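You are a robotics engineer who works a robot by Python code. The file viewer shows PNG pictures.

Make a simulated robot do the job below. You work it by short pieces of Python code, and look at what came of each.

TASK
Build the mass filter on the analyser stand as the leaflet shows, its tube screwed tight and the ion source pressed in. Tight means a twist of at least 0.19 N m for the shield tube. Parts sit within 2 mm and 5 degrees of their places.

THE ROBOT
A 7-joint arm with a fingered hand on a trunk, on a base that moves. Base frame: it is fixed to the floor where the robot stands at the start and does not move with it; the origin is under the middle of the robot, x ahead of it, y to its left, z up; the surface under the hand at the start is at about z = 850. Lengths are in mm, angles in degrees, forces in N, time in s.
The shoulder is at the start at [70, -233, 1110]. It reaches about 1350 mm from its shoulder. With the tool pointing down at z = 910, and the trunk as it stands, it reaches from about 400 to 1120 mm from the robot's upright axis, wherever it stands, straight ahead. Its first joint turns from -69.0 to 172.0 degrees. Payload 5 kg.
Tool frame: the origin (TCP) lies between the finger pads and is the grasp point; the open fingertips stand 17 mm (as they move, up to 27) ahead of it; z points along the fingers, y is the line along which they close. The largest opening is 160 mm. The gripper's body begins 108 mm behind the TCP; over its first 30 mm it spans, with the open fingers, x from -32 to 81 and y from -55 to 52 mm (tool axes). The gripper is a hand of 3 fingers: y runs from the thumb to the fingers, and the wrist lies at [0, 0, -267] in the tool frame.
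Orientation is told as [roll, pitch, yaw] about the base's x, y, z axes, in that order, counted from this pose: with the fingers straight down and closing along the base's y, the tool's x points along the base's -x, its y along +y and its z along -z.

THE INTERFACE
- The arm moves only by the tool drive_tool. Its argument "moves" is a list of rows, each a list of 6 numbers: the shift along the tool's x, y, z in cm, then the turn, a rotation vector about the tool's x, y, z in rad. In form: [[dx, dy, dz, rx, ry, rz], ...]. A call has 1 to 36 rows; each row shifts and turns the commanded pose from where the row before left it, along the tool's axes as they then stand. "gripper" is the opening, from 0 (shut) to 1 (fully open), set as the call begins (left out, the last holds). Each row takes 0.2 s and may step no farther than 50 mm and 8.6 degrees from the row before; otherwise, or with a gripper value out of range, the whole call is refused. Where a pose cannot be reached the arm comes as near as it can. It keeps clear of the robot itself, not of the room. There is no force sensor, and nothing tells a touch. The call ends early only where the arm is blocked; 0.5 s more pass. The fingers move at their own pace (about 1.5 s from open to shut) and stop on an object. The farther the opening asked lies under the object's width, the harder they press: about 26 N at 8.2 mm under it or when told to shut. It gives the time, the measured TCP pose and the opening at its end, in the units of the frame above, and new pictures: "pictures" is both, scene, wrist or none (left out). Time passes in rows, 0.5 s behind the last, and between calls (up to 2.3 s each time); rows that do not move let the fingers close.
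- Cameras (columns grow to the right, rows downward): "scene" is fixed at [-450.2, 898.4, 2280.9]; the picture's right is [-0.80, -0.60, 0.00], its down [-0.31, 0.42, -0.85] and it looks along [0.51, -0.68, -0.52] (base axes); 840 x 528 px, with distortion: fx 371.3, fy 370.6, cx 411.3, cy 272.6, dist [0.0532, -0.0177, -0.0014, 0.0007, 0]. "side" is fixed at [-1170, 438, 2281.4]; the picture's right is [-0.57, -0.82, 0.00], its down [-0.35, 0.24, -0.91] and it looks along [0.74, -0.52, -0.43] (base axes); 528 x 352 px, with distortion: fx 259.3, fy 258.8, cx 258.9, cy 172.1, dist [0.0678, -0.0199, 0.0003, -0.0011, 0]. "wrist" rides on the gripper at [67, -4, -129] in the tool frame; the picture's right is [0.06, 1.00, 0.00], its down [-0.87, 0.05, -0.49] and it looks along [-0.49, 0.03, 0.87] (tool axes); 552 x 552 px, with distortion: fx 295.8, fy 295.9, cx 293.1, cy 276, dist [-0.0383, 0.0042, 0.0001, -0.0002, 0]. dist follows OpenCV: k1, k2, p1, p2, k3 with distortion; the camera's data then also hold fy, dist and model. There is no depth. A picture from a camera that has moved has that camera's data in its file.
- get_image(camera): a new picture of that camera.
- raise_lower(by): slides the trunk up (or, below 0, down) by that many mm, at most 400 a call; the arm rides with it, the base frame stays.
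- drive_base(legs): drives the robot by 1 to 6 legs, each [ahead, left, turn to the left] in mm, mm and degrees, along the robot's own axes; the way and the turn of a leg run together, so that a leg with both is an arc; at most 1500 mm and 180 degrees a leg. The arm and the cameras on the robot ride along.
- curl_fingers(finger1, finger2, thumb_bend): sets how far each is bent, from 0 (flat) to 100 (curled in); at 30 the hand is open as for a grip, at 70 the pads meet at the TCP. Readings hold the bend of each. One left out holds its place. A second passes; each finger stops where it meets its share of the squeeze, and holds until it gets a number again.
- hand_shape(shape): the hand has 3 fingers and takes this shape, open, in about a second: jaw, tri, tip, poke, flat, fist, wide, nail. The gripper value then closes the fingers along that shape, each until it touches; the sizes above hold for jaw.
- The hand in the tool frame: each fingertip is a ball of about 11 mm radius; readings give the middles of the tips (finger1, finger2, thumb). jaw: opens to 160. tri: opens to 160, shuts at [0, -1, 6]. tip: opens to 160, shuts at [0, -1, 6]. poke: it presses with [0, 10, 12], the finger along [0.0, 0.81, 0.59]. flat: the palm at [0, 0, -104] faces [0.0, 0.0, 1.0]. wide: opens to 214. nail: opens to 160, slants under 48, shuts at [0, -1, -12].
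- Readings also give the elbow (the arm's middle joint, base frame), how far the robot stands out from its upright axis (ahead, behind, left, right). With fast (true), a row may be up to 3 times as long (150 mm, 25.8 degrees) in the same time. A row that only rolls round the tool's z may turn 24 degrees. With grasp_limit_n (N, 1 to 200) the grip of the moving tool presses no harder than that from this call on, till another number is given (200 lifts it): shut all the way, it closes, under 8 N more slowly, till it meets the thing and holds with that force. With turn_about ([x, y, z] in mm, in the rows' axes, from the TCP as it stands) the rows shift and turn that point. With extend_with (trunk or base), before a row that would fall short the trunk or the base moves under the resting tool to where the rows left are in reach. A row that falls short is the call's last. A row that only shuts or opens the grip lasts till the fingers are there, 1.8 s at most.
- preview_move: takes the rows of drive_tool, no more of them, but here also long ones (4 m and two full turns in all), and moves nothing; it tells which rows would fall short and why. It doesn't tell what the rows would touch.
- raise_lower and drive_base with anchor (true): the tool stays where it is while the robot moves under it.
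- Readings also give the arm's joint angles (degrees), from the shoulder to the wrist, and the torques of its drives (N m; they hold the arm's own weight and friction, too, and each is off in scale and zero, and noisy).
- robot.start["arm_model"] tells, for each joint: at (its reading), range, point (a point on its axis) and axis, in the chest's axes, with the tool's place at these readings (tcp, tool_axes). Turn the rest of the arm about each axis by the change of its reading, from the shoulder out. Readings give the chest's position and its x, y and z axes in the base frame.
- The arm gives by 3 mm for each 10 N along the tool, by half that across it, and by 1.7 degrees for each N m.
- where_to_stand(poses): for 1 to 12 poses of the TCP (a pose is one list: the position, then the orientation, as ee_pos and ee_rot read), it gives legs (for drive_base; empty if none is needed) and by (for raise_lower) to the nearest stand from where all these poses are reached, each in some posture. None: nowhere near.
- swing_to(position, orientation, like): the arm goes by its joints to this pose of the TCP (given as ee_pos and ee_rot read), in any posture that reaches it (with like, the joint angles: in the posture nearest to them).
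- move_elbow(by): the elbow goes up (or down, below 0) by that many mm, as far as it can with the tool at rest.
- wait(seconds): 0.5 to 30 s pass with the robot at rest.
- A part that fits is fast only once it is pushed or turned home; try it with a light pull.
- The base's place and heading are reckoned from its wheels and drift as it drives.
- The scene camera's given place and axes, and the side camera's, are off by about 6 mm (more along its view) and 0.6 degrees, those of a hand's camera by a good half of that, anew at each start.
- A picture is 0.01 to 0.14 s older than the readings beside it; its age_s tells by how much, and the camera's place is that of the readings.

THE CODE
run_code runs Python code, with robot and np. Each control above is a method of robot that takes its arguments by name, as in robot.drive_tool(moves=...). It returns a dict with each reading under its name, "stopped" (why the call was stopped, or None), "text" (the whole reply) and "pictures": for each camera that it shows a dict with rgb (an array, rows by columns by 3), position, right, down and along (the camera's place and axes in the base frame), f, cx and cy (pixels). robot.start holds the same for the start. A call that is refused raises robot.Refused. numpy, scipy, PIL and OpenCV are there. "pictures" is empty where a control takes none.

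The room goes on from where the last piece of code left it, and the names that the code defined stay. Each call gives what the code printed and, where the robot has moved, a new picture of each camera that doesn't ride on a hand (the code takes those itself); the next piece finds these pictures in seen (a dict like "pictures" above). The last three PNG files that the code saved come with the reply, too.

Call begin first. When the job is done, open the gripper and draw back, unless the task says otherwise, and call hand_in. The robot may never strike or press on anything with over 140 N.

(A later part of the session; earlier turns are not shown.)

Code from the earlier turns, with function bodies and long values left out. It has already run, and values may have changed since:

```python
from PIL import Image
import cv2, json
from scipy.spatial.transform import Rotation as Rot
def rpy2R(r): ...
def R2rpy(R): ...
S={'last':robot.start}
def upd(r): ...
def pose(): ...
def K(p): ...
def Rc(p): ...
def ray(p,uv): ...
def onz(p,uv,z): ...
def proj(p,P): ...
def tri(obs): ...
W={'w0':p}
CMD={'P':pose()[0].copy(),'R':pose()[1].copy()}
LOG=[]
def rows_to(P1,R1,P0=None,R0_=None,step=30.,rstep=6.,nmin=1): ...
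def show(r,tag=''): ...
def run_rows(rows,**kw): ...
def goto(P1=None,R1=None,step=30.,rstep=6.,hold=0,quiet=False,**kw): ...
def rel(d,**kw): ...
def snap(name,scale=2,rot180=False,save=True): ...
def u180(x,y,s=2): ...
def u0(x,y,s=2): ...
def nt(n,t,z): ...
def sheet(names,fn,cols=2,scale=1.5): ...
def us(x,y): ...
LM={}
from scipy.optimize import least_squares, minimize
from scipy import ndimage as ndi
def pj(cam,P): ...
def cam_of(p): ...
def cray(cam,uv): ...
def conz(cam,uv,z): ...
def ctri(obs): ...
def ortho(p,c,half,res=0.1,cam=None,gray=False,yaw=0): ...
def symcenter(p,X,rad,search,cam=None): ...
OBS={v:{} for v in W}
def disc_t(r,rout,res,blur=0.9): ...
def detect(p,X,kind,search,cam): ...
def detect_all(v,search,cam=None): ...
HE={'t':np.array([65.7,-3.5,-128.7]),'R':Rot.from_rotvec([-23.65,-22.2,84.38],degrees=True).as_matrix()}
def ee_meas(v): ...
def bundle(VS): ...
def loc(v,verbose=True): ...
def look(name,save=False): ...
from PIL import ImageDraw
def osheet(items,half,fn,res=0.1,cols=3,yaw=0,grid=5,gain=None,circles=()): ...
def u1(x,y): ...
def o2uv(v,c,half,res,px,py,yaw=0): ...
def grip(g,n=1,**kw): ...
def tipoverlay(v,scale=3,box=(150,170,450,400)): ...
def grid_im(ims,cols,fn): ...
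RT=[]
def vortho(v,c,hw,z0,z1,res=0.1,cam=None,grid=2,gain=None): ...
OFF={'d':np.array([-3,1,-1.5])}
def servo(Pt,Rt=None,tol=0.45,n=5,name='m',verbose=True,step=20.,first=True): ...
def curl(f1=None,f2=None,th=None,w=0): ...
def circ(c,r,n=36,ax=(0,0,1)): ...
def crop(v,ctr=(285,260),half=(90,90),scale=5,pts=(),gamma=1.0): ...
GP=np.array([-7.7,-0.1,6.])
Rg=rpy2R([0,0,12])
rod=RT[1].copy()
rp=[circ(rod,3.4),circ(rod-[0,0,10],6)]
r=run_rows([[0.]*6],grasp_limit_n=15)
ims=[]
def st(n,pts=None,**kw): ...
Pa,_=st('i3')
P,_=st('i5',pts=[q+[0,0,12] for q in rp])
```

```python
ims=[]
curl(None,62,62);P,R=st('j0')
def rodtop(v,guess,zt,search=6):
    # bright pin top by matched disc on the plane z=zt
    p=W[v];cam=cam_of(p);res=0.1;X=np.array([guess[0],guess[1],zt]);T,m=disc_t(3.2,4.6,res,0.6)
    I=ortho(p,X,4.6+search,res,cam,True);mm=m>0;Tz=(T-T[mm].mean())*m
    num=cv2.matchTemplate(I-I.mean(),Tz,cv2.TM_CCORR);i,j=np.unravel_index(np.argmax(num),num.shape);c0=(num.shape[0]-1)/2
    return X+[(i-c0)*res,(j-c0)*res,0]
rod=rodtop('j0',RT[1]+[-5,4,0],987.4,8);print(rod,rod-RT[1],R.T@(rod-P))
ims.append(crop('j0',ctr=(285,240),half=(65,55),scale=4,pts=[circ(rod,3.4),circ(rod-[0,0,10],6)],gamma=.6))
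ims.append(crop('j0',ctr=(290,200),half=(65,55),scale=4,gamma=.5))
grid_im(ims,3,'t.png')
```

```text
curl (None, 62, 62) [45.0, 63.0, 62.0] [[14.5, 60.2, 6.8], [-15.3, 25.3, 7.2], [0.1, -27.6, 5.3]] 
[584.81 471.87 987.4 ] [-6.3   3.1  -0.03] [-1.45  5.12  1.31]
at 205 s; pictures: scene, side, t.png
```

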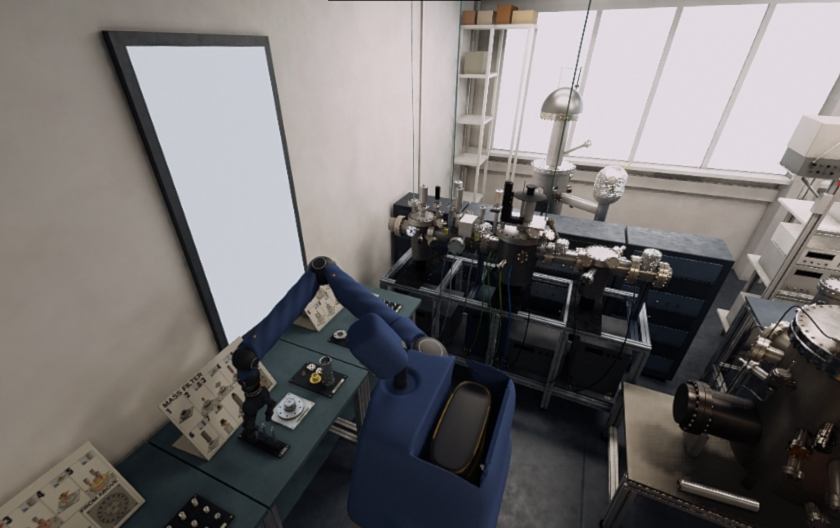

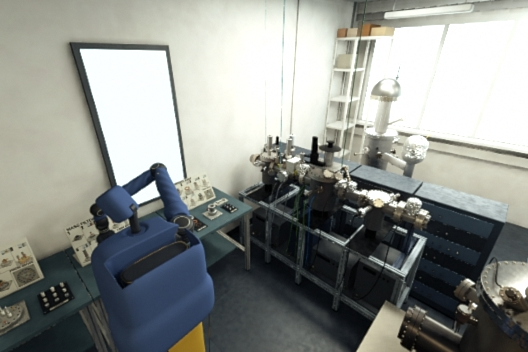

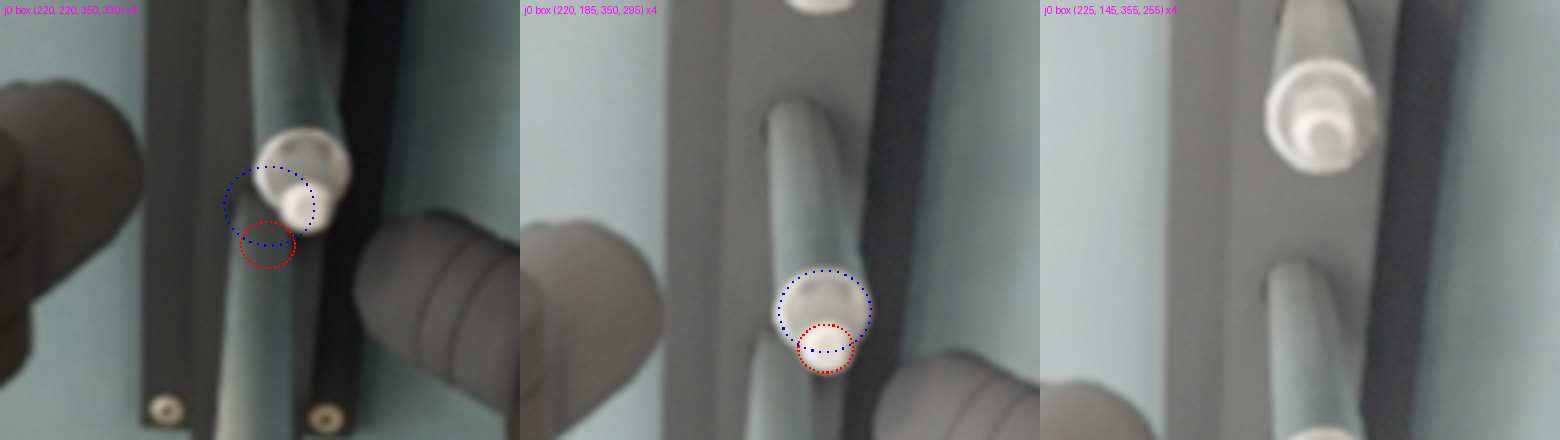

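```python
ims=[]
upd(robot.hand_shape(shape='jaw'))
grip(0.25)
mid=RT[1]+0.6*(rod-RT[1])*[1,0,0]
servo(np.r_[mid[:2],968]-Rg@[0,5.2,6],Rg,name='k0')
rp=[circ(mid,3.4),circ(mid-[0,0,10],6)]
for wd in(20,14,10,6,3,0):
    r=grip(wd/160,hold=0) if False else grip(wd/160,n=3);print(wd,r['width'],r['bend'],r['fingertips']);P,R=st('k%d'%wd,ctr=(295,265));
    q=rodtop('k%d'%wd,mid,987.4,8);print('   rod in tool',R.T@(q-P))
grid_im(ims,3,'t.png')
```

```text
servo k0 2 err [-0.12 -0.26 -0.29] rpy [-0.02  0.08 12.23] hhhhhhrr
20 18.8 [65.0, 65.0, 65.0] [[15.1, 20.7, 7.0], [-15.4, 21.0, 5.1], [-0.3, -21.8, 4.9]]
   rod in tool [  2.02   7.8  -12.83]
14 14.3 [66.0, 66.0, 67.0] [[14.9, 17.9, 6.0], [-14.9, 17.4, 5.8], [0.1, -18.5, 5.6]]
   rod in tool [ -0.02   9.01 -12.8 ]
10 9.7 [68.0, 69.0, 68.0] [[15.1, 14.0, 6.1], [-15.2, 13.4, 6.2], [0.2, -15.0, 3.9]]
   rod in tool [  0.3    8.17 -12.83]
6 5.0 [68.0, 68.0, 69.0] [[14.5, 13.8, 6.9], [-14.5, 12.8, 6.5], [-0.3, -14.8, 5.1]]
   rod in tool [ -0.02   7.82 -12.7 ]
3 0.0 [72.0, 72.0, 73.0] [[14.3, 4.5, 3.6], [-15.5, 4.0, 4.5], [-0.2, -5.3, 2.1]]
   rod in tool [ -0.59  12.3  -13.24]
0 0.0 [72.0, 72.0, 73.0] [[14.3, 4.5, 3.6], [-15.5, 4.0, 4.5], [-0.2, -5.3, 2.1]]
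   rod in tool [ -0.69  12.29 -13.13]
at 218 s; pictures: scene, side, t.png
```

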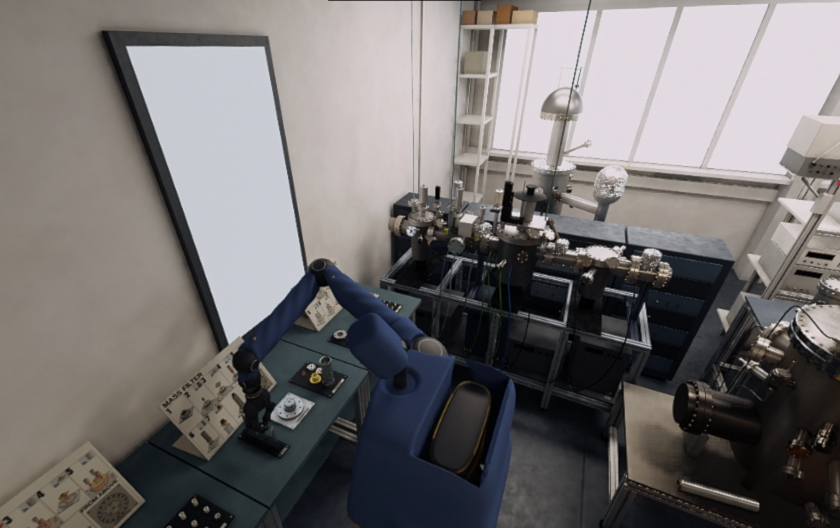

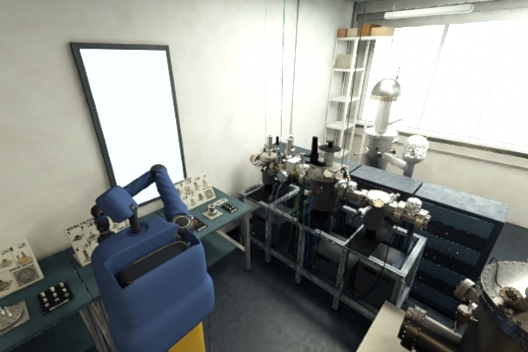

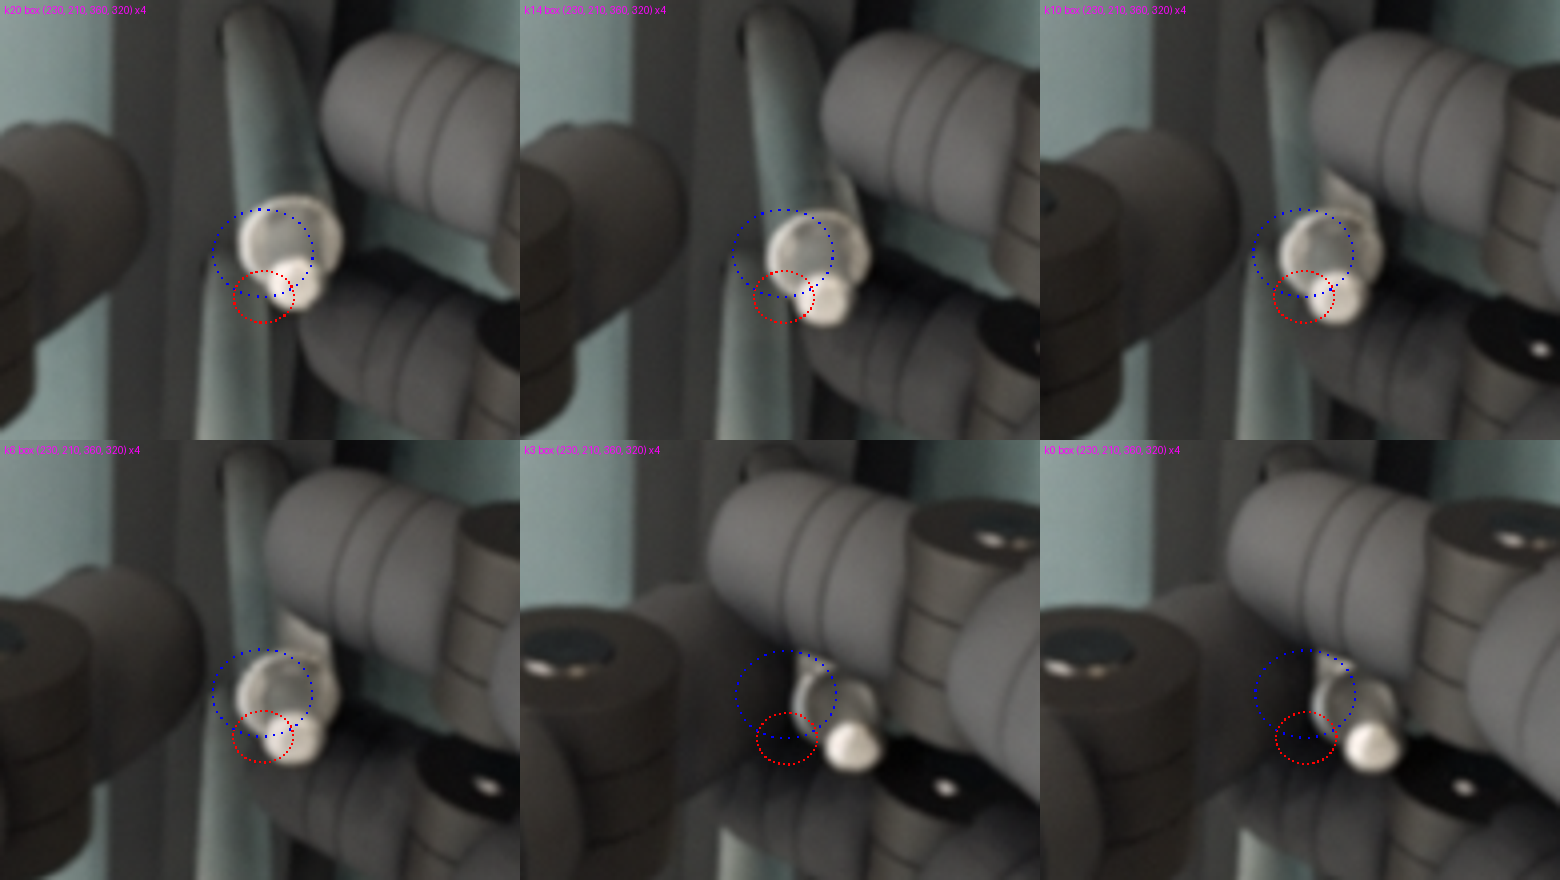

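```python
ims=[]
P,R=st('l0',ctr=(295,265))
rel([0,0,10],step=4,hold=2);P,R=st('l1',ctr=(295,265));print(S['last']['fingertips'])
upd(robot.wait(seconds=4));P,R=st('l2',ctr=(295,265))
rel([0,0,-10],step=4,hold=2);P,R=st('l3',ctr=(295,265))
r=grip(0.25,n=2);P,R=st('l4',ctr=(295,265));q=rodtop('l4',mid,987.4,8);print(q-RT[1],R.T@(q-P))
grid_im(ims,3,'t.png')
```

```text
t 219.2 pos [588.5, 464.1, 984.6] rot [0.0, 0.1, 12.2] w 0.0 err [-2.57  1.54 -1.86] [-0.02  0.1   0.2 ] 
[[15.5, 5.0, 5.5], [-15.5, 5.3, 4.7], [0.7, -5.5, 3.2]]
 t 224.7 pos [589.0, 463.2, 975.9] rot [0.0, 0.1, 12.2] w 0.0 err [-2.07  0.64 -0.56] [-0.02  0.1   0.2 ] 
[-4.58  6.9  -0.03] [ -0.44  11.84 -12.89]
at 226 s; pictures: scene, side, t.png
```

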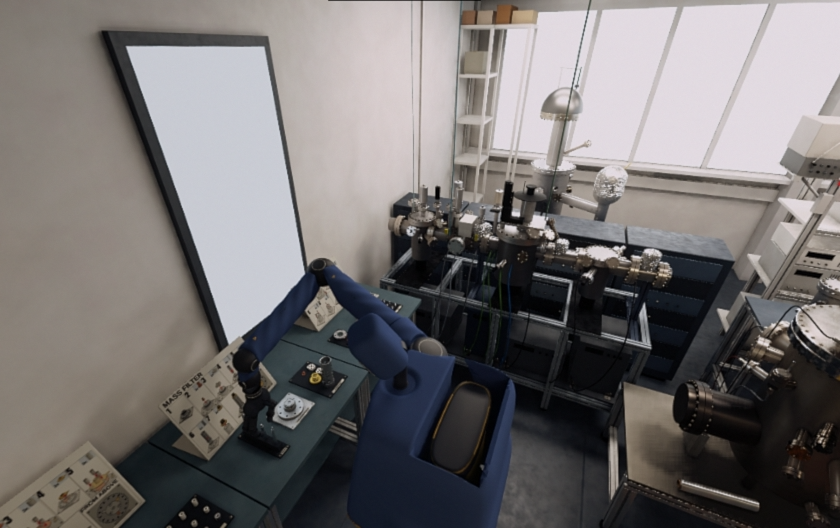

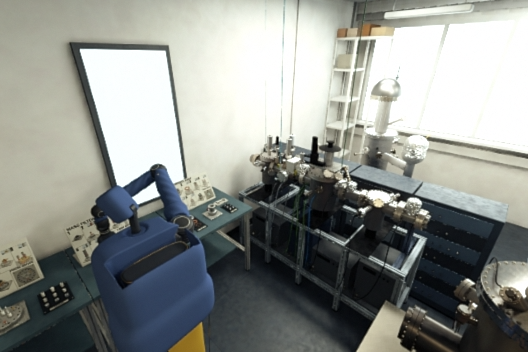

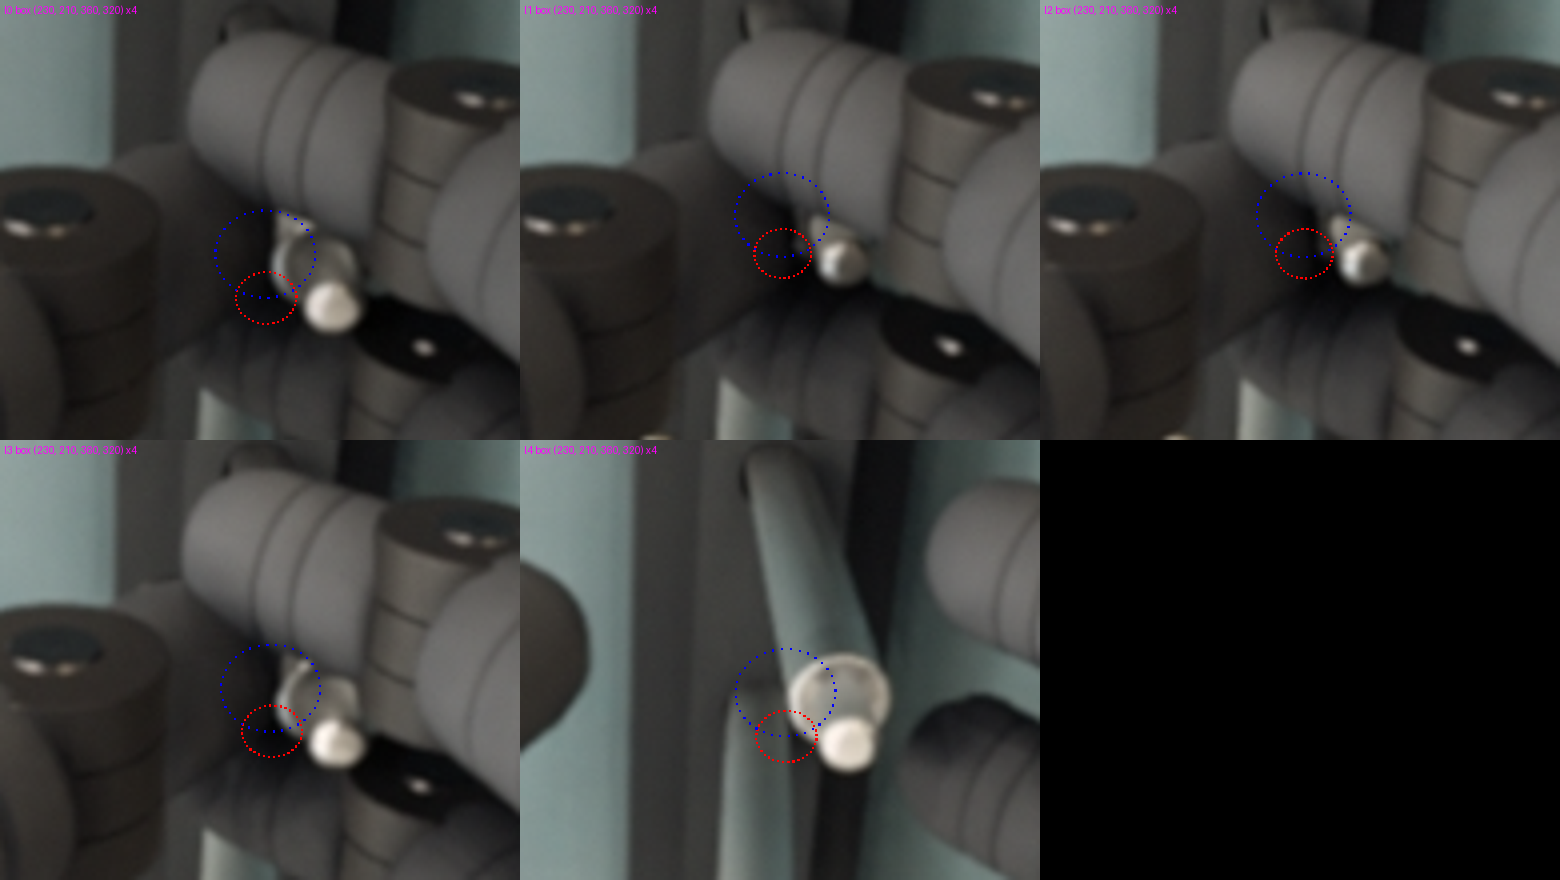

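```python
ims=[]
curl(45,62,62)
rod=q.copy();base=RT[1].copy()
def at(z,top): return np.r_[base[:2]+(top-base)[:2]*(z-865)/(987.4-865),z]
servo(at(971.5,rod)-Rg@[-10,0.5,6],Rg,name='k0')
def st2(n,zt=987.4):
    global rod
    snap(n,save=False);P,R=loc(n,False);rod=rodtop(n,rod,zt,5);print('   top in tool',R.T@(rod-P),'at ball',R.T@(at(P[2]-6,rod)-P),'lean',(rod-base)[:2])
    ims.append(crop(n,ctr=(285,275),half=(65,55),scale=4,pts=[circ(rod,3.4)],gamma=.7))
st2('a')
curl(None,68,66);st2('b')
curl(None,69,66);st2('c')
curl(None,70,66);st2('d')
curl(None,70,67.5);st2('e')
curl(None,72,68);st2('f')
grid_im(ims,3,'t.png')
```

```text
curl (45, 62, 62) [45.0, 62.0, 61.0] [[15.8, 59.9, 6.9], [-15.6, 27.3, 5.5], [0.3, -28.0, 4.5]] 
servo k0 4 err [ 0.38  0.01 -0.14] rpy [-0.03  0.16 12.23] hhhhhrrr
   top in tool [ -9.37   1.8  -10.06] at ball [-9.79  0.77  5.97] lean [-4.48  7.2 ]
curl (None, 68, 66) [45.0, 67.0, 66.0] [[14.8, 59.9, 6.2], [-16.0, 15.8, 7.7], [-0.4, -20.2, 5.3]] 
   top in tool [ -9.64   2.09 -10.05] at ball [-10.04   1.04   5.97] lean [-4.38  7.3 ]
curl (None, 69, 66) [45.0, 69.0, 66.0] [[14.8, 59.9, 6.2], [-14.4, 11.9, 4.9], [-0.4, -20.2, 5.3]] 
   top in tool [ -7.58  -0.44 -10.  ] at ball [-8.25 -1.16  5.98] lean [-5.88  4.4 ]
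curl (None, 70, 66) [45.0, 70.0, 66.0] [[14.8, 59.9, 6.2], [-14.7, 11.2, 5.9], [-0.4, -20.2, 5.3]] 
   top in tool [ -7.61  -2.57 -10.02] at ball [-8.27 -3.01  5.98] lean [-5.38  2.3 ]
curl (None, 70, 67.5) [45.0, 70.0, 68.0] [[14.8, 59.9, 6.2], [-15.1, 10.7, 7.4], [0.1, -17.3, 5.5]] 
   top in tool [-7.46 -0.78 -9.92] at ball [-8.14 -1.45  5.98] lean [-5.88  4.  ]
curl (None, 72, 68) [45.0, 71.0, 68.0] [[14.8, 59.9, 6.2], [-15.8, 9.8, 5.0], [-0.4, -15.7, 5.0]] 
   top in tool [ -7.42  -1.37 -10.43] at ball [-8.13 -1.96  5.97] lean [-5.78  3.3 ]
at 235 s; pictures: scene, side, t.png
```

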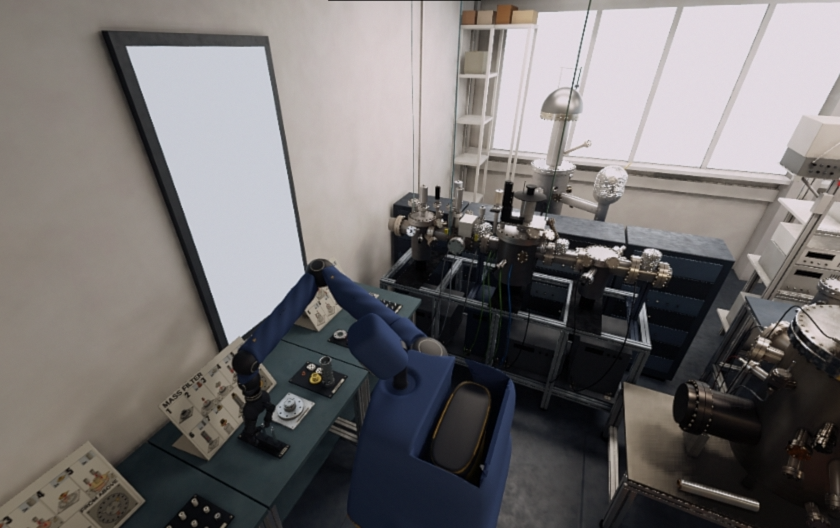

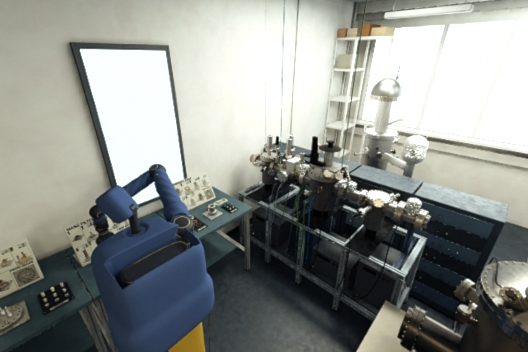

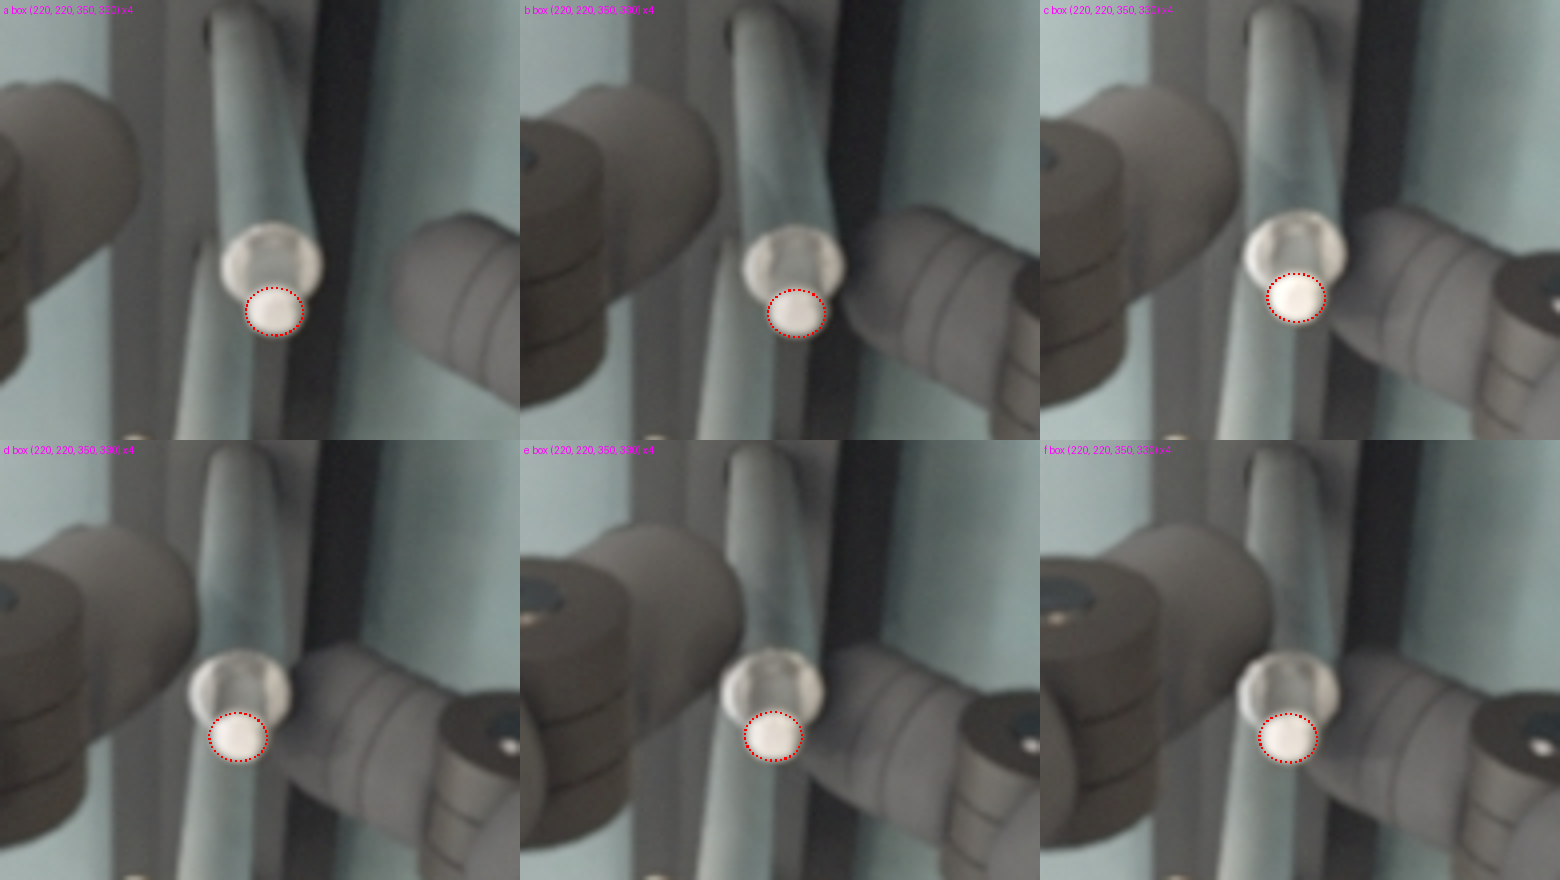

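```python
ims=[]
def st3(n):
    snap(n,save=False);P,R=loc(n,False);g=P+R@[-7.4,-1.4,-10.4];q=rodtop(n,g,g[2],5);print('   top in tool',R.T@(q-P),S['last']['fingertips'][1:])
    ims.append(crop(n,ctr=(285,255),half=(65,75),scale=3,pts=[circ(g,3.4)],gamma=.7))
rel([5,-3,0],step=3,hold=1);st3('a')
rel([0,0,12],step=4,hold=1);st3('b')
upd(robot.wait(seconds=10));st3('c')
upd(robot.wait(seconds=20));st3('d')
grid_im(ims,4,'t.png')
```

```text
t 236.1 pos [582.5, 468.7, 977.4] rot [0.0, 0.1, 12.2] w 63.4 err [-2.85  1.67 -0.67] [-0.02  0.1   0.2 ] 
   top in tool [ -7.94  -2.23 -10.4 ] [[-15.8, 9.8, 5.0], [-0.4, -15.7, 5.0]]
 t 237.1 pos [580.7, 468.9, 989.1] rot [0.0, 0.1, 12.2] w 63.4 err [-4.65  1.87 -0.97] [-0.02  0.1   0.2 ] 
   top in tool [ -8.08  -2.06 -10.4 ] [[-15.8, 9.8, 5.0], [-0.4, -15.7, 5.0]]
   top in tool [ -8.08  -2.06 -10.4 ] [[-15.8, 9.8, 5.0], [-0.4, -15.7, 5.0]]
   top in tool [ -8.08  -2.06 -10.4 ] [[-15.8, 9.8, 5.0], [-0.4, -15.7, 5.0]]
at 267 s; pictures: scene, side, t.png
```

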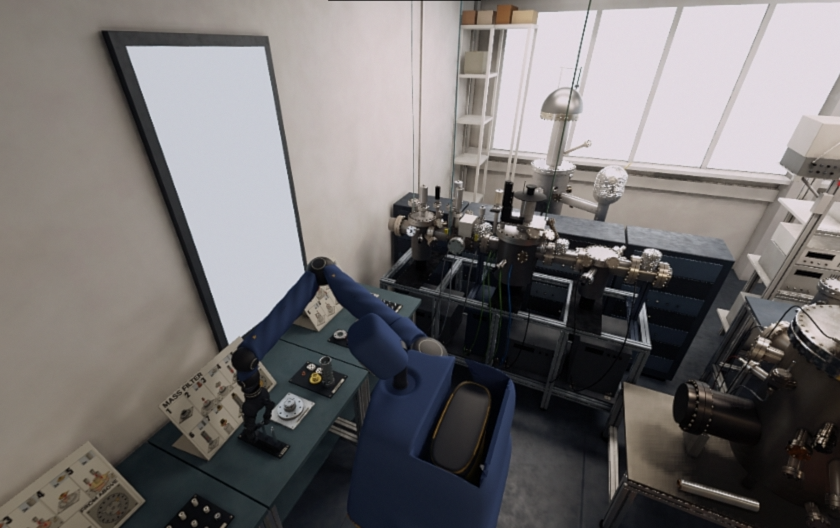

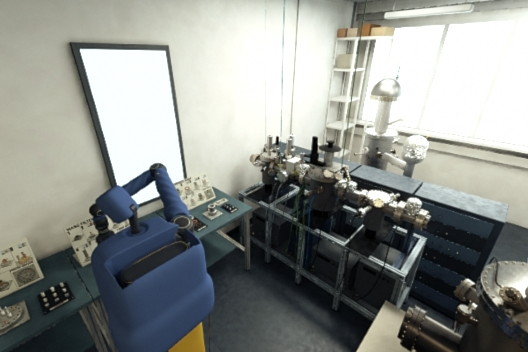

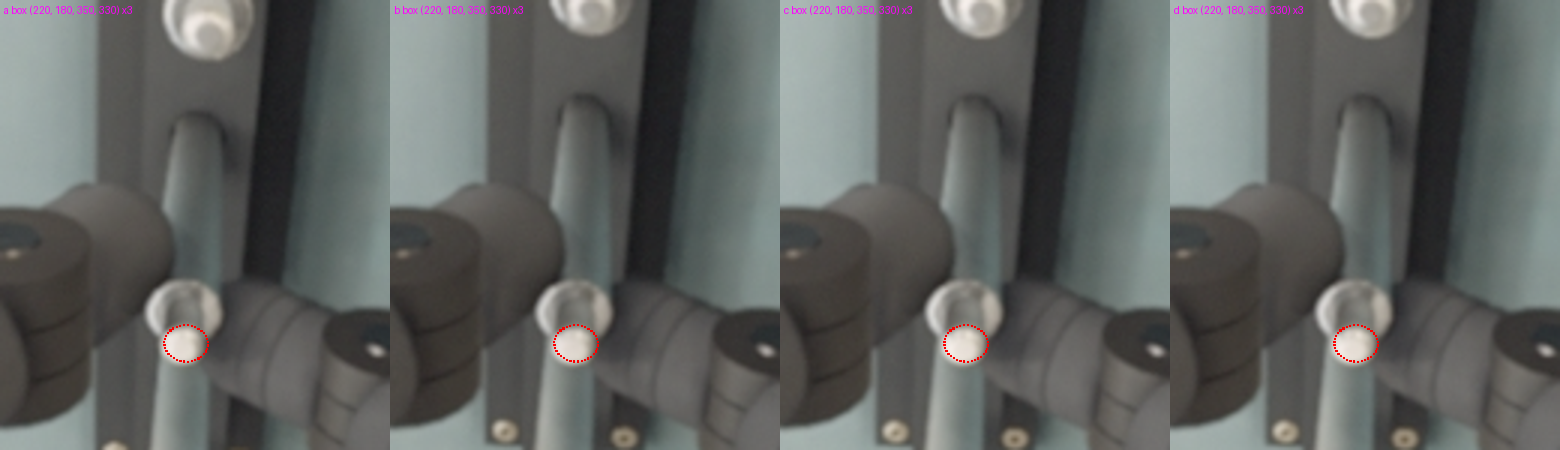

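```python
ims=[]
servo(np.r_[RT[1][:2],971.7]-Rg@[-8.1,-2.0,6],Rg,name='k0',step=4,tol=0.6)
curl(None,69,67);curl(None,62,62)
rel([0,0,60],hold=2);look('k1');print(rodtop('k1',RT[1],987.4,8)-RT[1])
goto([700,250,1060],[0,0,30])
curl(62,64,64)
Rc_=rpy2R([2,0,50]);CUP=np.array([770.7,132.2,872.5]);GC=np.array([-8.5,1.0,5.5])
goto(np.r_[CUP[:2],1060]-Rc_@GC,Rc_)
servo(np.r_[CUP[:2],930]-Rc_@GC,Rc_,name='n0',tol=1)
def cuptop(v,g,search=3):
    u,q,d=symcenter(W[v],np.array(g,float),4.0,search);return np.array(g)+[d[0],d[1],0],q
for v in('d0','d1','d2','d3','n0'):print(v,cuptop(v,CUP))
sheet(['n0'],'sh1.png',cols=1,scale=2)
```

```text
servo k0 2 err [-0.01  0.43  0.09] rpy [-0.04  0.15 12.26] hhhhhrrr
curl (None, 69, 67) [45.0, 69.0, 67.0] [[14.8, 59.9, 6.2], [-15.2, 13.2, 5.9], [0.4, -19.0, 4.5]] 
curl (None, 62, 62) [45.0, 63.0, 62.0] [[14.8, 59.9, 6.2], [-15.2, 25.0, 6.0], [0.0, -28.1, 5.0]] 
 t 272.1 pos [583.0, 468.5, 1037.3] rot [0.0, 0.1, 12.2] w 74.7 err [-3.59  0.76 -2.14] [-0.02  0.1   0.2 ] 
 loc k1 TCP [ 582.66  469.18 1037.37] [-0.03  0.12 12.23] vs cmd [-3.93  1.44 -2.07] hhhhhhhtrrr px 0.08
[ 0.9   0.7  -0.03]
 t 274.5 pos [698.4, 252.9, 1059.3] rot [0.1, -0.1, 30.2] w 74.8 err [-1.6  2.9 -0.7] [ 0.14 -0.04  0.2 ] 
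curl (62, 64, 64) [58.0, 64.0, 64.0] [[14.3, 33.3, 7.0], [-14.6, 23.2, 5.5], [0.0, -25.3, 5.0]] 
 t 277.4 pos [764.0, 125.1, 1065.8] rot [2.1, 0.1, 50.0] w 37.8 err [-2.15  0.18  0.34] [-0.01  0.14 -0.  ] 
servo n0 1 err [ 0.01 -0.09 -0.33] rpy [ 2.07  0.09 49.92] ht
d0 (array([770.87, 131.9 , 872.5 ]), np.float64(0.8533715605735779))
d1 (array([771.37, 131.86, 872.5 ]), np.float64(0.9337990880012512))
d2 (array([771.42, 132.1 , 872.5 ]), np.float64(0.9477378129959106))
d3 (array([771.18, 131.72, 872.5 ]), np.float64(0.926429808139801))
n0 (array([770.88, 131.96, 872.5 ]), np.float64(0.9134848117828369))
at 280 s; pictures: scene, side, sh1.png
```

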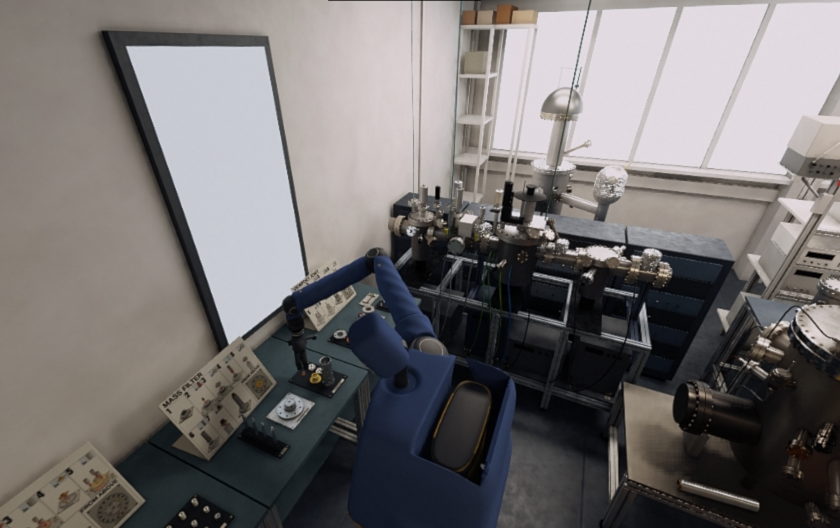

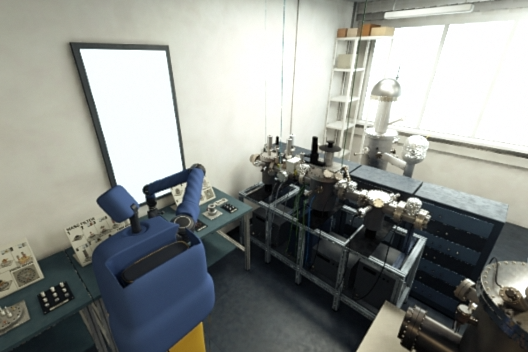

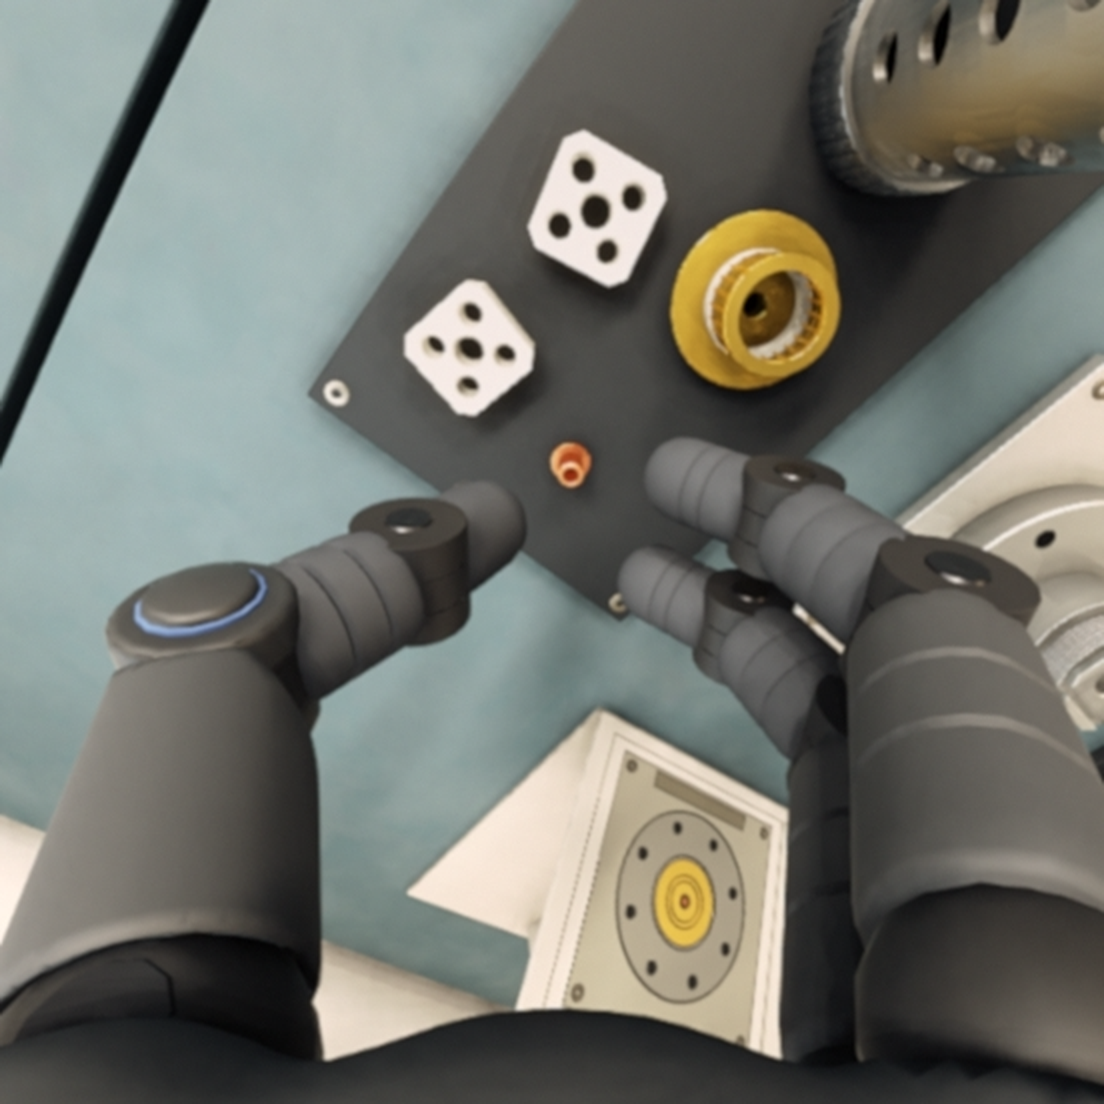

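```python
def lum(p):
    if 'lum' not in p: p['lum']=p['rgb'].astype(np.float32).mean(2)
    return p['lum']
def find_edges(v,Pts,Nrm,search=3.,cam=None,img=None,pol=-1,minq=3):
    # Pts: edge points, Nrm: 3D outward normals; pol=-1: picture gets darker outward; 0: either
    p=W[v];cam=cam or cam_of(p);I=lum(p) if img is None else img
    u=pj(cam,Pts);n=pj(cam,Pts+0.2*Nrm)-u
    return find_edges2(I,u,n/np.linalg.norm(n,axis=1)[:,None],search,pol,minq)
def find_edges2(I,u,n,search,pol,minq):
    s=np.arange(-search-1,search+1.01,0.2);Q=u[:,None,:]+s[None,:,None]*n[:,None,:]
    V=ndi.map_coordinates(I,[Q[...,1],Q[...,0]],order=3,mode='nearest');G=ndi.gaussian_filter1d(V,2.0,axis=1,order=1)/0.2
    G=np.abs(G) if pol==0 else G*pol
    Gs=G[:,5:-5];k=Gs.argmax(1)+5;i=np.arange(len(u));a,b,c=G[i,k-1],G[i,k],G[i,k+1]
    d=s[k]+0.2*np.clip(0.5*(a-c)/(a-2*b+c-1e-9),-1,1);ok=(b>minq)&(b>=a)&(b>=c)&(u[:,0]>3)&(u[:,0]<548)&(u[:,1]>3)&(u[:,1]<548)
    return u+d[:,None]*n,n,ok,b
def sp_model(hw=16.4,rh=3.6,rc=4.6,pitch=7.9,holes=True):
    P=[];N=[]
    for a in range(4):
        Rz=Rot.from_euler('z',90*a,degrees=True).as_matrix()
        for s in np.linspace(-10.5,10.5,12):P.append(Rz@[hw,s,0]);N.append(Rz@[1,0,0])
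        if holes:
            for th in np.radians(np.arange(0,360,30)):
                d=np.array([np.cos(th),np.sin(th),0]);P.append(Rz@([pitch,pitch,0]+rh*d));N.append(Rz@-d)
    if holes:
        for th in np.radians(np.arange(0,360,30)):
            d=np.array([np.cos(th),np.sin(th),0]);P.append(rc*d);N.append(-d)
    return np.array(P),np.array(N)
def Rz(a): return Rot.from_euler('z',a,degrees=True).as_matrix()
def fit_spacer(v,c,yaw,cam=None,mask=None,searches=(4,2,1.2),free_size=False,verbose=False,use=None):
    cam=cam or cam_of(W[v]);x=np.array([c[0],c[1],yaw,0,0,0.]);M0,N0=sp_model();isout=np.abs(M0[:,:2]).max(1)>16
    ish=(~isout)&(np.linalg.norm(M0[:,:2],axis=1)>5)
    def pts(x):
        M=M0+N0*np.where(isout,x[3],x[4])[:,None]+np.where(ish,x[5],0)[:,None]*np.sign(M0)
        return M@Rz(x[2]).T+[x[0],x[1],c[2]]
    for s in searches:
        Pw=pts(x);q,n,ok,b=find_edges(v,Pw,N0@Rz(x[2]).T,s,cam)
        if mask is not None: ok&=mask(Pw,N0@Rz(x[2]).T)
        if use=='holes': ok&=~isout
        if use=='out': ok&=isout
        f=lambda x:np.r_[(((pj(cam,pts(x))-q)*n).sum(1))[ok]/0.15,x[3:5]/0.3,x[5]/(1 if free_size else .01)]
        o=least_squares(f,x,loss='cauchy');x=o.x
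    if verbose:print(v,'spacer',x,'n',ok.sum(),'med px',np.round(np.median(np.abs(o.fun[:-3]))*.15,2))
    return x
SP={'p1':[np.array([717.2,73.2,867.5]),27.],'p2':[np.array([772.2,80.6,867.5]),1.2]}
for k in SP:
    ob=[]
    for v in('a0','a1','a2','a7','d0','d1','d2','e0','n0'):
        x=fit_spacer(v,SP[k][0],SP[k][1],free_size=True,verbose=True);ob.append((v,pj(cam_of(W[v]),[x[0],x[1],867.5])[0]))
    print(k,ctri(ob))
```

```text
a0 spacer [717.55  72.39  26.98   0.14   0.62   0.15] n 108 med px 0.21
a1 spacer [717.11  72.89  27.33   0.49   0.65   0.07] n 97 med px 0.11
a2 spacer [717.33  72.51  27.59   0.34   0.67   0.11] n 102 med px 0.11
a7 spacer [717.03  73.16  27.33   0.28   0.65   0.06] n 100 med px 0.09
d0 spacer [716.88  73.1   27.32   0.3    0.43   0.1 ] n 96 med px 0.11
d1 spacer [716.88  72.94  27.48   0.17   0.23   0.05] n 108 med px 0.21
d2 spacer [716.72  73.05  27.2    0.08   0.18   0.11] n 108 med px 0.2
e0 spacer [717.16  72.85  27.33   0.66   0.76   0.07] n 90 med px 0.08
n0 spacer [717.03  73.33  27.19   0.02   0.46   0.04] n 107 med px 0.11
p1 (array([717.12,  73.05, 868.17]), array([0.23, 0.2 , 0.37, 0.29, 0.11, 0.08, 0.19, 0.32, 0.27]))
a0 spacer [772.73  79.99   1.42   0.71   0.86   0.1 ] n 106 med px 0.23
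a1 spacer [772.68  80.66   0.94   0.62   0.36   0.12] n 93 med px 0.12
a2 spacer [772.75  80.18   1.43   0.6    0.57   0.1 ] n 96 med px 0.11
a7 spacer [772.55  80.73   1.08   0.26   0.46   0.04] n 91 med px 0.13
d0 spacer [772.32  80.81   1.24   0.08   0.39   0.08] n 97 med px 0.11
d1 spacer [772.46  80.56   1.07   0.14   0.33   0.08] n 108 med px 0.08
d2 spacer [772.5   80.65   1.18   0.08   0.33   0.08] n 108 med px 0.14
e0 spacer [772.59  80.68   1.23   0.34   0.88   0.08] n 108 med px 0.13
n0 spacer [772.46  80.89   1.01   0.08   0.32   0.08] n 87 med px 0.11
p2 (array([772.47,  80.67, 868.05]), array([0.27, 0.06, 0.35, 0.17, 0.21, 0.07, 0.22, 0.2 , 0.23]))
at 280 s; pictures: none, as the robot has not moved
```

```python
LM['p1']=np.array([717.12,73.05,868.1]);LM['p2']=np.array([772.47,80.67,868.1]);SPY={'p1':27.3,'p2':1.15};ACT=['p1','p2']
_da=detect_all
def detect_all(v,search,cam=None):
    cam=cam or cam_of(W[v]);o=_da(v,search,cam)
    for k in ACT:
        c=(LM[k]-cam[0])@cam[1]
        if c[2]<30 or np.linalg.norm(c)>330:continue
        u=pj(cam,LM[k])[0]
        if not(25<u[0]<527 and 25<u[1]<400):continue
        x=fit_spacer(v,LM[k],SPY[k],cam,searches=(search*1.5,1.2))
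        M,N=sp_model();q,n,ok,b=find_edges(v,(M+N*0.3)@Rz(x[2]).T+[x[0],x[1],LM[k][2]],N@Rz(x[2]).T,1.2,cam,minq=6)
        if ok[np.abs(M[:,:2]).max(1)>16].mean()>0.9 and abs(x[2]-SPY[k])<1:o[k]=pj(cam,[x[0],x[1],LM[k][2]])[0]
    return o
def loc(v,verbose=True):
    p=W[v];P,R=ee_meas(v)
    def cam(d):
        R1=Rot.from_rotvec(d[3:]).as_matrix()@R;return (P+d[:3]+R1@HE['t'],R1@HE['R'])
    d=np.zeros(6)
    for s in (3,1.5):
        o=detect_all(v,s,cam(d));ks=list(o)
        def f(d):
            res=[d[:3]/0.55,np.degrees(d[3:])/0.07]
            if ks:res.append(((pj(cam(d),[LM[k] for k in ks])-np.array([o[k] for k in ks]))/np.array([{'h':0.1,'p':0.15}.get(k[0],0.4) for k in ks])[:,None]).ravel())
            return np.concatenate(res)
        d=least_squares(f,d,loss='soft_l1',f_scale=1.5,x_scale=[1,1,1,.003,.003,.003]).x
    OBS[v]=o;p['cam']=cam(d);R1=p['cam'][1]@HE['R'].T;p['tcp']=(P+d[:3],R1)
    e=[np.linalg.norm(pj(p['cam'],LM[k])[0]-o[k]) for k in ks]
    if verbose:print(' loc',v,'TCP',p['tcp'][0],R2rpy(R1),'vs cmd',p['tcp'][0]-p['cmd'][0],''.join(k[0] for k in ks),'px',np.round(np.median(e),2) if e else None)
    return p['tcp']
ob=[]
for v in('d0','d1','d2','d3','n0','c0','e0'):
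    loc(v);X,q=cuptop(v,CUP,2);ob.append((v,pj(cam_of(W[v]),X)[0]))
CUP,e=ctri(ob);print(CUP,e)
curl(60,65,65)
servo(np.r_[CUP[:2],895]-Rc_@GC,Rc_,name='n1',tol=1);print(cuptop('n1',CUP))
servo(np.r_[CUP[:2],CUP[2]-3.0]-Rc_@GC,Rc_,name='n2',tol=0.35,step=10,n=7);X,q=cuptop('n2',CUP);P,R=W['n2']['tcp'];print(X,q,R.T@(X-P))
cp=[circ(CUP,4.2),circ(CUP-[0,0,13],7.2)]
grid_im([crop('n1',pts=cp,scale=4),crop('n2',pts=cp,scale=4)],2,'t.png')
```

```text
loc d0 TCP [743.67 132.05 949.9 ] [  0.19   0.13 102.  ] vs cmd [-1.33  2.05 -0.1 ] hhhhhhttpp px 0.06
 loc d1 TCP [737.55 107.52 935.85] [  -0.      0.15 -168.09] vs cmd [-2.45  2.52  0.85] httttpp px 0.18
 loc d2 TCP [763.83 113.17 925.09] [  -0.01    0.11 -168.11] vs cmd [-1.17  3.17  0.09] tttpp px 0.19
 loc d3 TCP [763.74 112.13 934.08] [ -0.03   0.01 149.89] vs cmd [-1.26  2.13 -0.92] hhhhttp px 0.09
 loc n0 TCP [766.24 124.58 935.26] [ 2.09  0.09 49.92] vs cmd [-0.28  1.61 -0.67] htp px 0.07
 loc c0 TCP [687.05 316.04 959.94] [-0.15  0.01 11.93] vs cmd [-2.95  1.04 -0.06] hhhhhhhh px 0.05
 loc e0 TCP [ 762.44  111.52 1049.95] [ -0.19   0.13 149.94] vs cmd [-2.56  1.52 -0.05] hhhhhtttrpp px 0.08
[771.13 131.85 872.41] [0.15 0.19 0.21 0.15 0.13 0.17 0.21]
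curl (60, 65, 65) [60.0, 65.0, 65.0] [[15.3, 29.5, 6.4], [-15.2, 20.3, 5.8], [-0.5, -22.0, 5.3]] 
servo n1 1 err [ 0.39 -0.16 -0.18] rpy [ 2.02  0.05 49.98] ttpp
(array([770.92, 131.8 , 872.41]), np.float64(0.9438847303390503))
servo n2 6 err [0.79 0.12 1.05] rpy [ 0.8  -0.26 50.11] ttpp
[770.94 131.75 872.41] 0.9466798901557922 [-7.69  1.73  3.57]
at 289 s; pictures: scene, side, t.png
```

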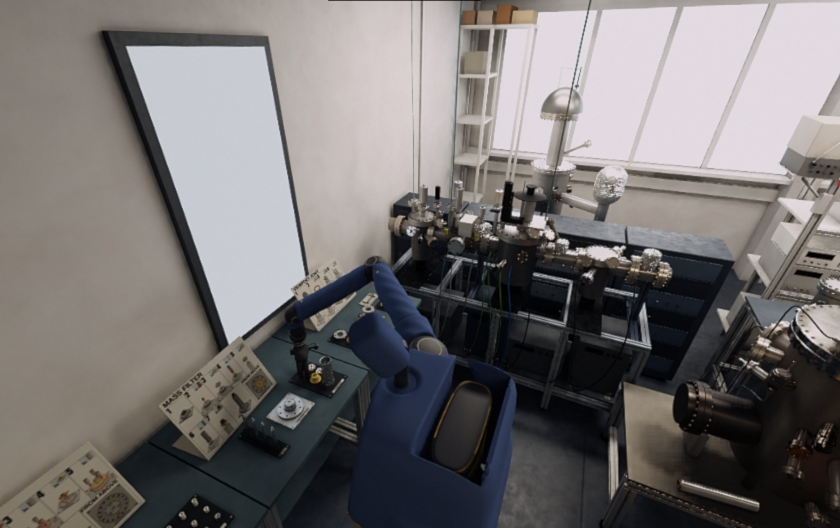

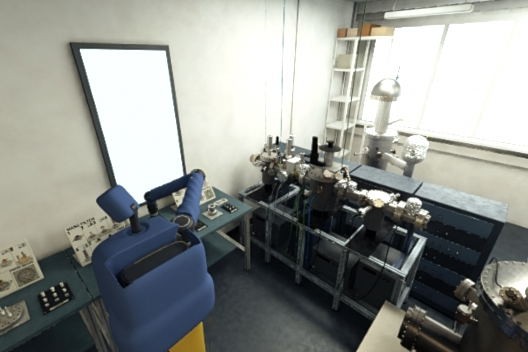

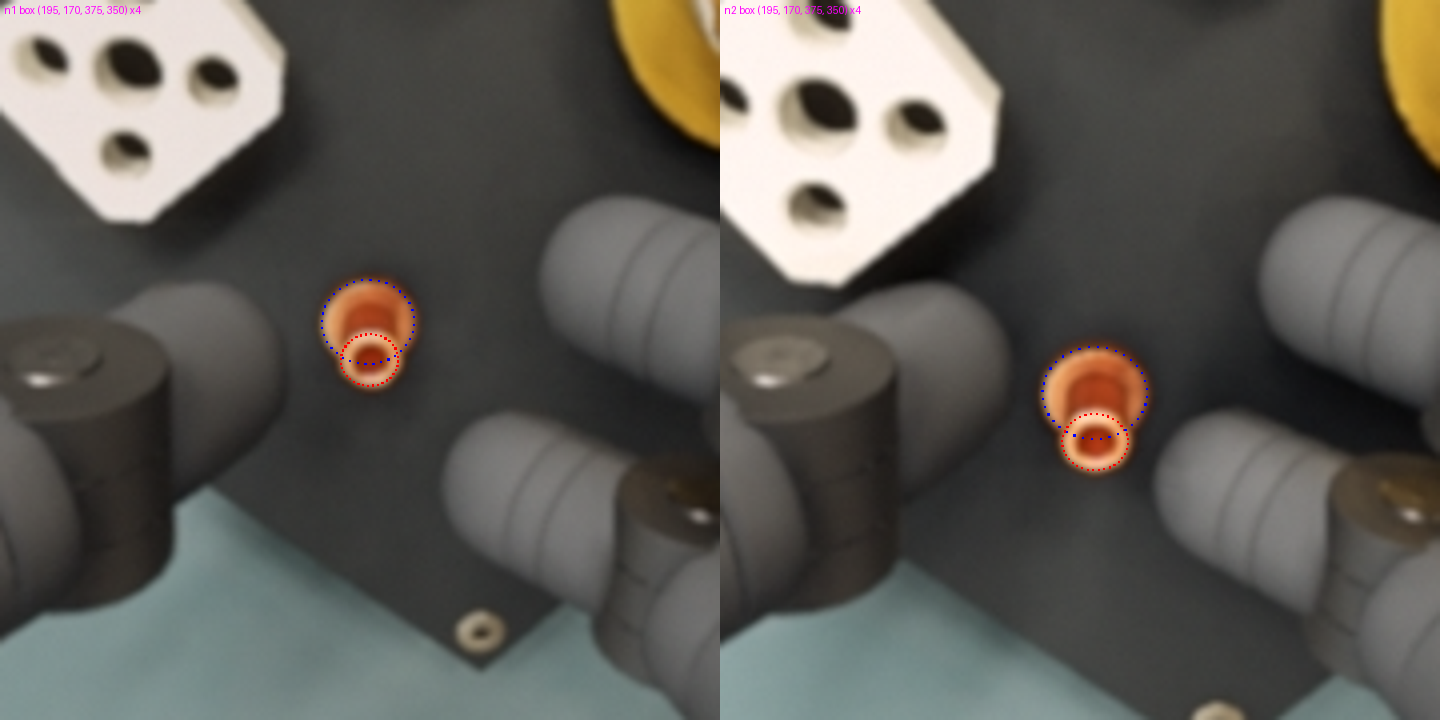

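```python
for c,Rr,r in LOG[-9:]: print(c,np.array(r['ee_pos'])-c,r['ee_rot'],r['fingertips'][2])
P,R=W['n2']['tcp']
corn=np.array([[16.5,12.5,0],[12.5,16.5,0],[-12.5,16.5,0]])@Rz(SPY['p2']).T+LM['p2'];print('spacer corners in tool',(corn-P)@R,'tray',(R.T@(np.r_[P[:2],856]-P)))
rel([0,0,25],step=10,hold=2);look('n3');print(fit_spacer('n3',LM['p2'],SPY['p2']),cuptop('n3',CUP))
```

```text
[767.62 122.74 901.32] [-1.82  2.46 -1.82] [2.1, 0.0, 50.0] [-0.5, -22.0, 5.3]
[768.01 123.35 902.41] [-1.11  1.95 -0.81] [2.1, 0.0, 50.0] [-0.5, -22.0, 5.3]
[767.73 123.31 876.69] [-1.13  1.69  1.31] [1.8, 0.1, 49.9] [-0.5, -22.0, 5.3]
[767.71 123.61 874.95] [-2.91  2.09  0.15] [1.7, 0.1, 49.8] [0.0, -21.9, 2.8]
[767.6  123.73 873.99] [-2.6   1.47  1.61] [1.6, 0.1, 49.8] [0.6, -22.6, 3.4]
[767.36 123.55 872.86] [0.04 1.25 4.34] [1.0, -0.1, 49.8] [-0.1, -20.4, 6.8]
[766.14 123.63 870.22] [-0.44  2.77  6.48] [1.3, -0.2, 49.9] [0.1, -22.5, 5.3]
[765.81 123.09 869.12] [0.09 3.01 7.68] [0.8, -0.1, 50.0] [-0.9, -21.7, 5.1]
[764.86 122.96 867.9 ] [0.74 3.14 8.5 ] [0.9, -0.3, 50.1] [0.1, -21.3, 4.6]
spacer corners in tool [[ 10.28 -36.49   7.27]
 [  9.89 -30.85   7.35]
 [ 26.3  -11.99   7.54]] tray [ 0.09 -0.28 19.92]
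 t 290.4 pos [761.4, 124.8, 890.9] rot [2.1, 0.1, 49.9] w 38.5 err [-3.46  1.84 -2.  ] [-0.01  0.14 -0.1 ] 
 loc n3 TCP [762.64 124.33 890.55] [ 2.09  0.13 49.95] vs cmd [-2.22  1.36 -2.35] ttpp px 0.15
[772.52  80.66   1.24  -0.06   0.13   0.03] (array([770.93, 131.74, 872.41]), np.float64(0.961828887462616))
at 290 s; pictures: scene, side
```

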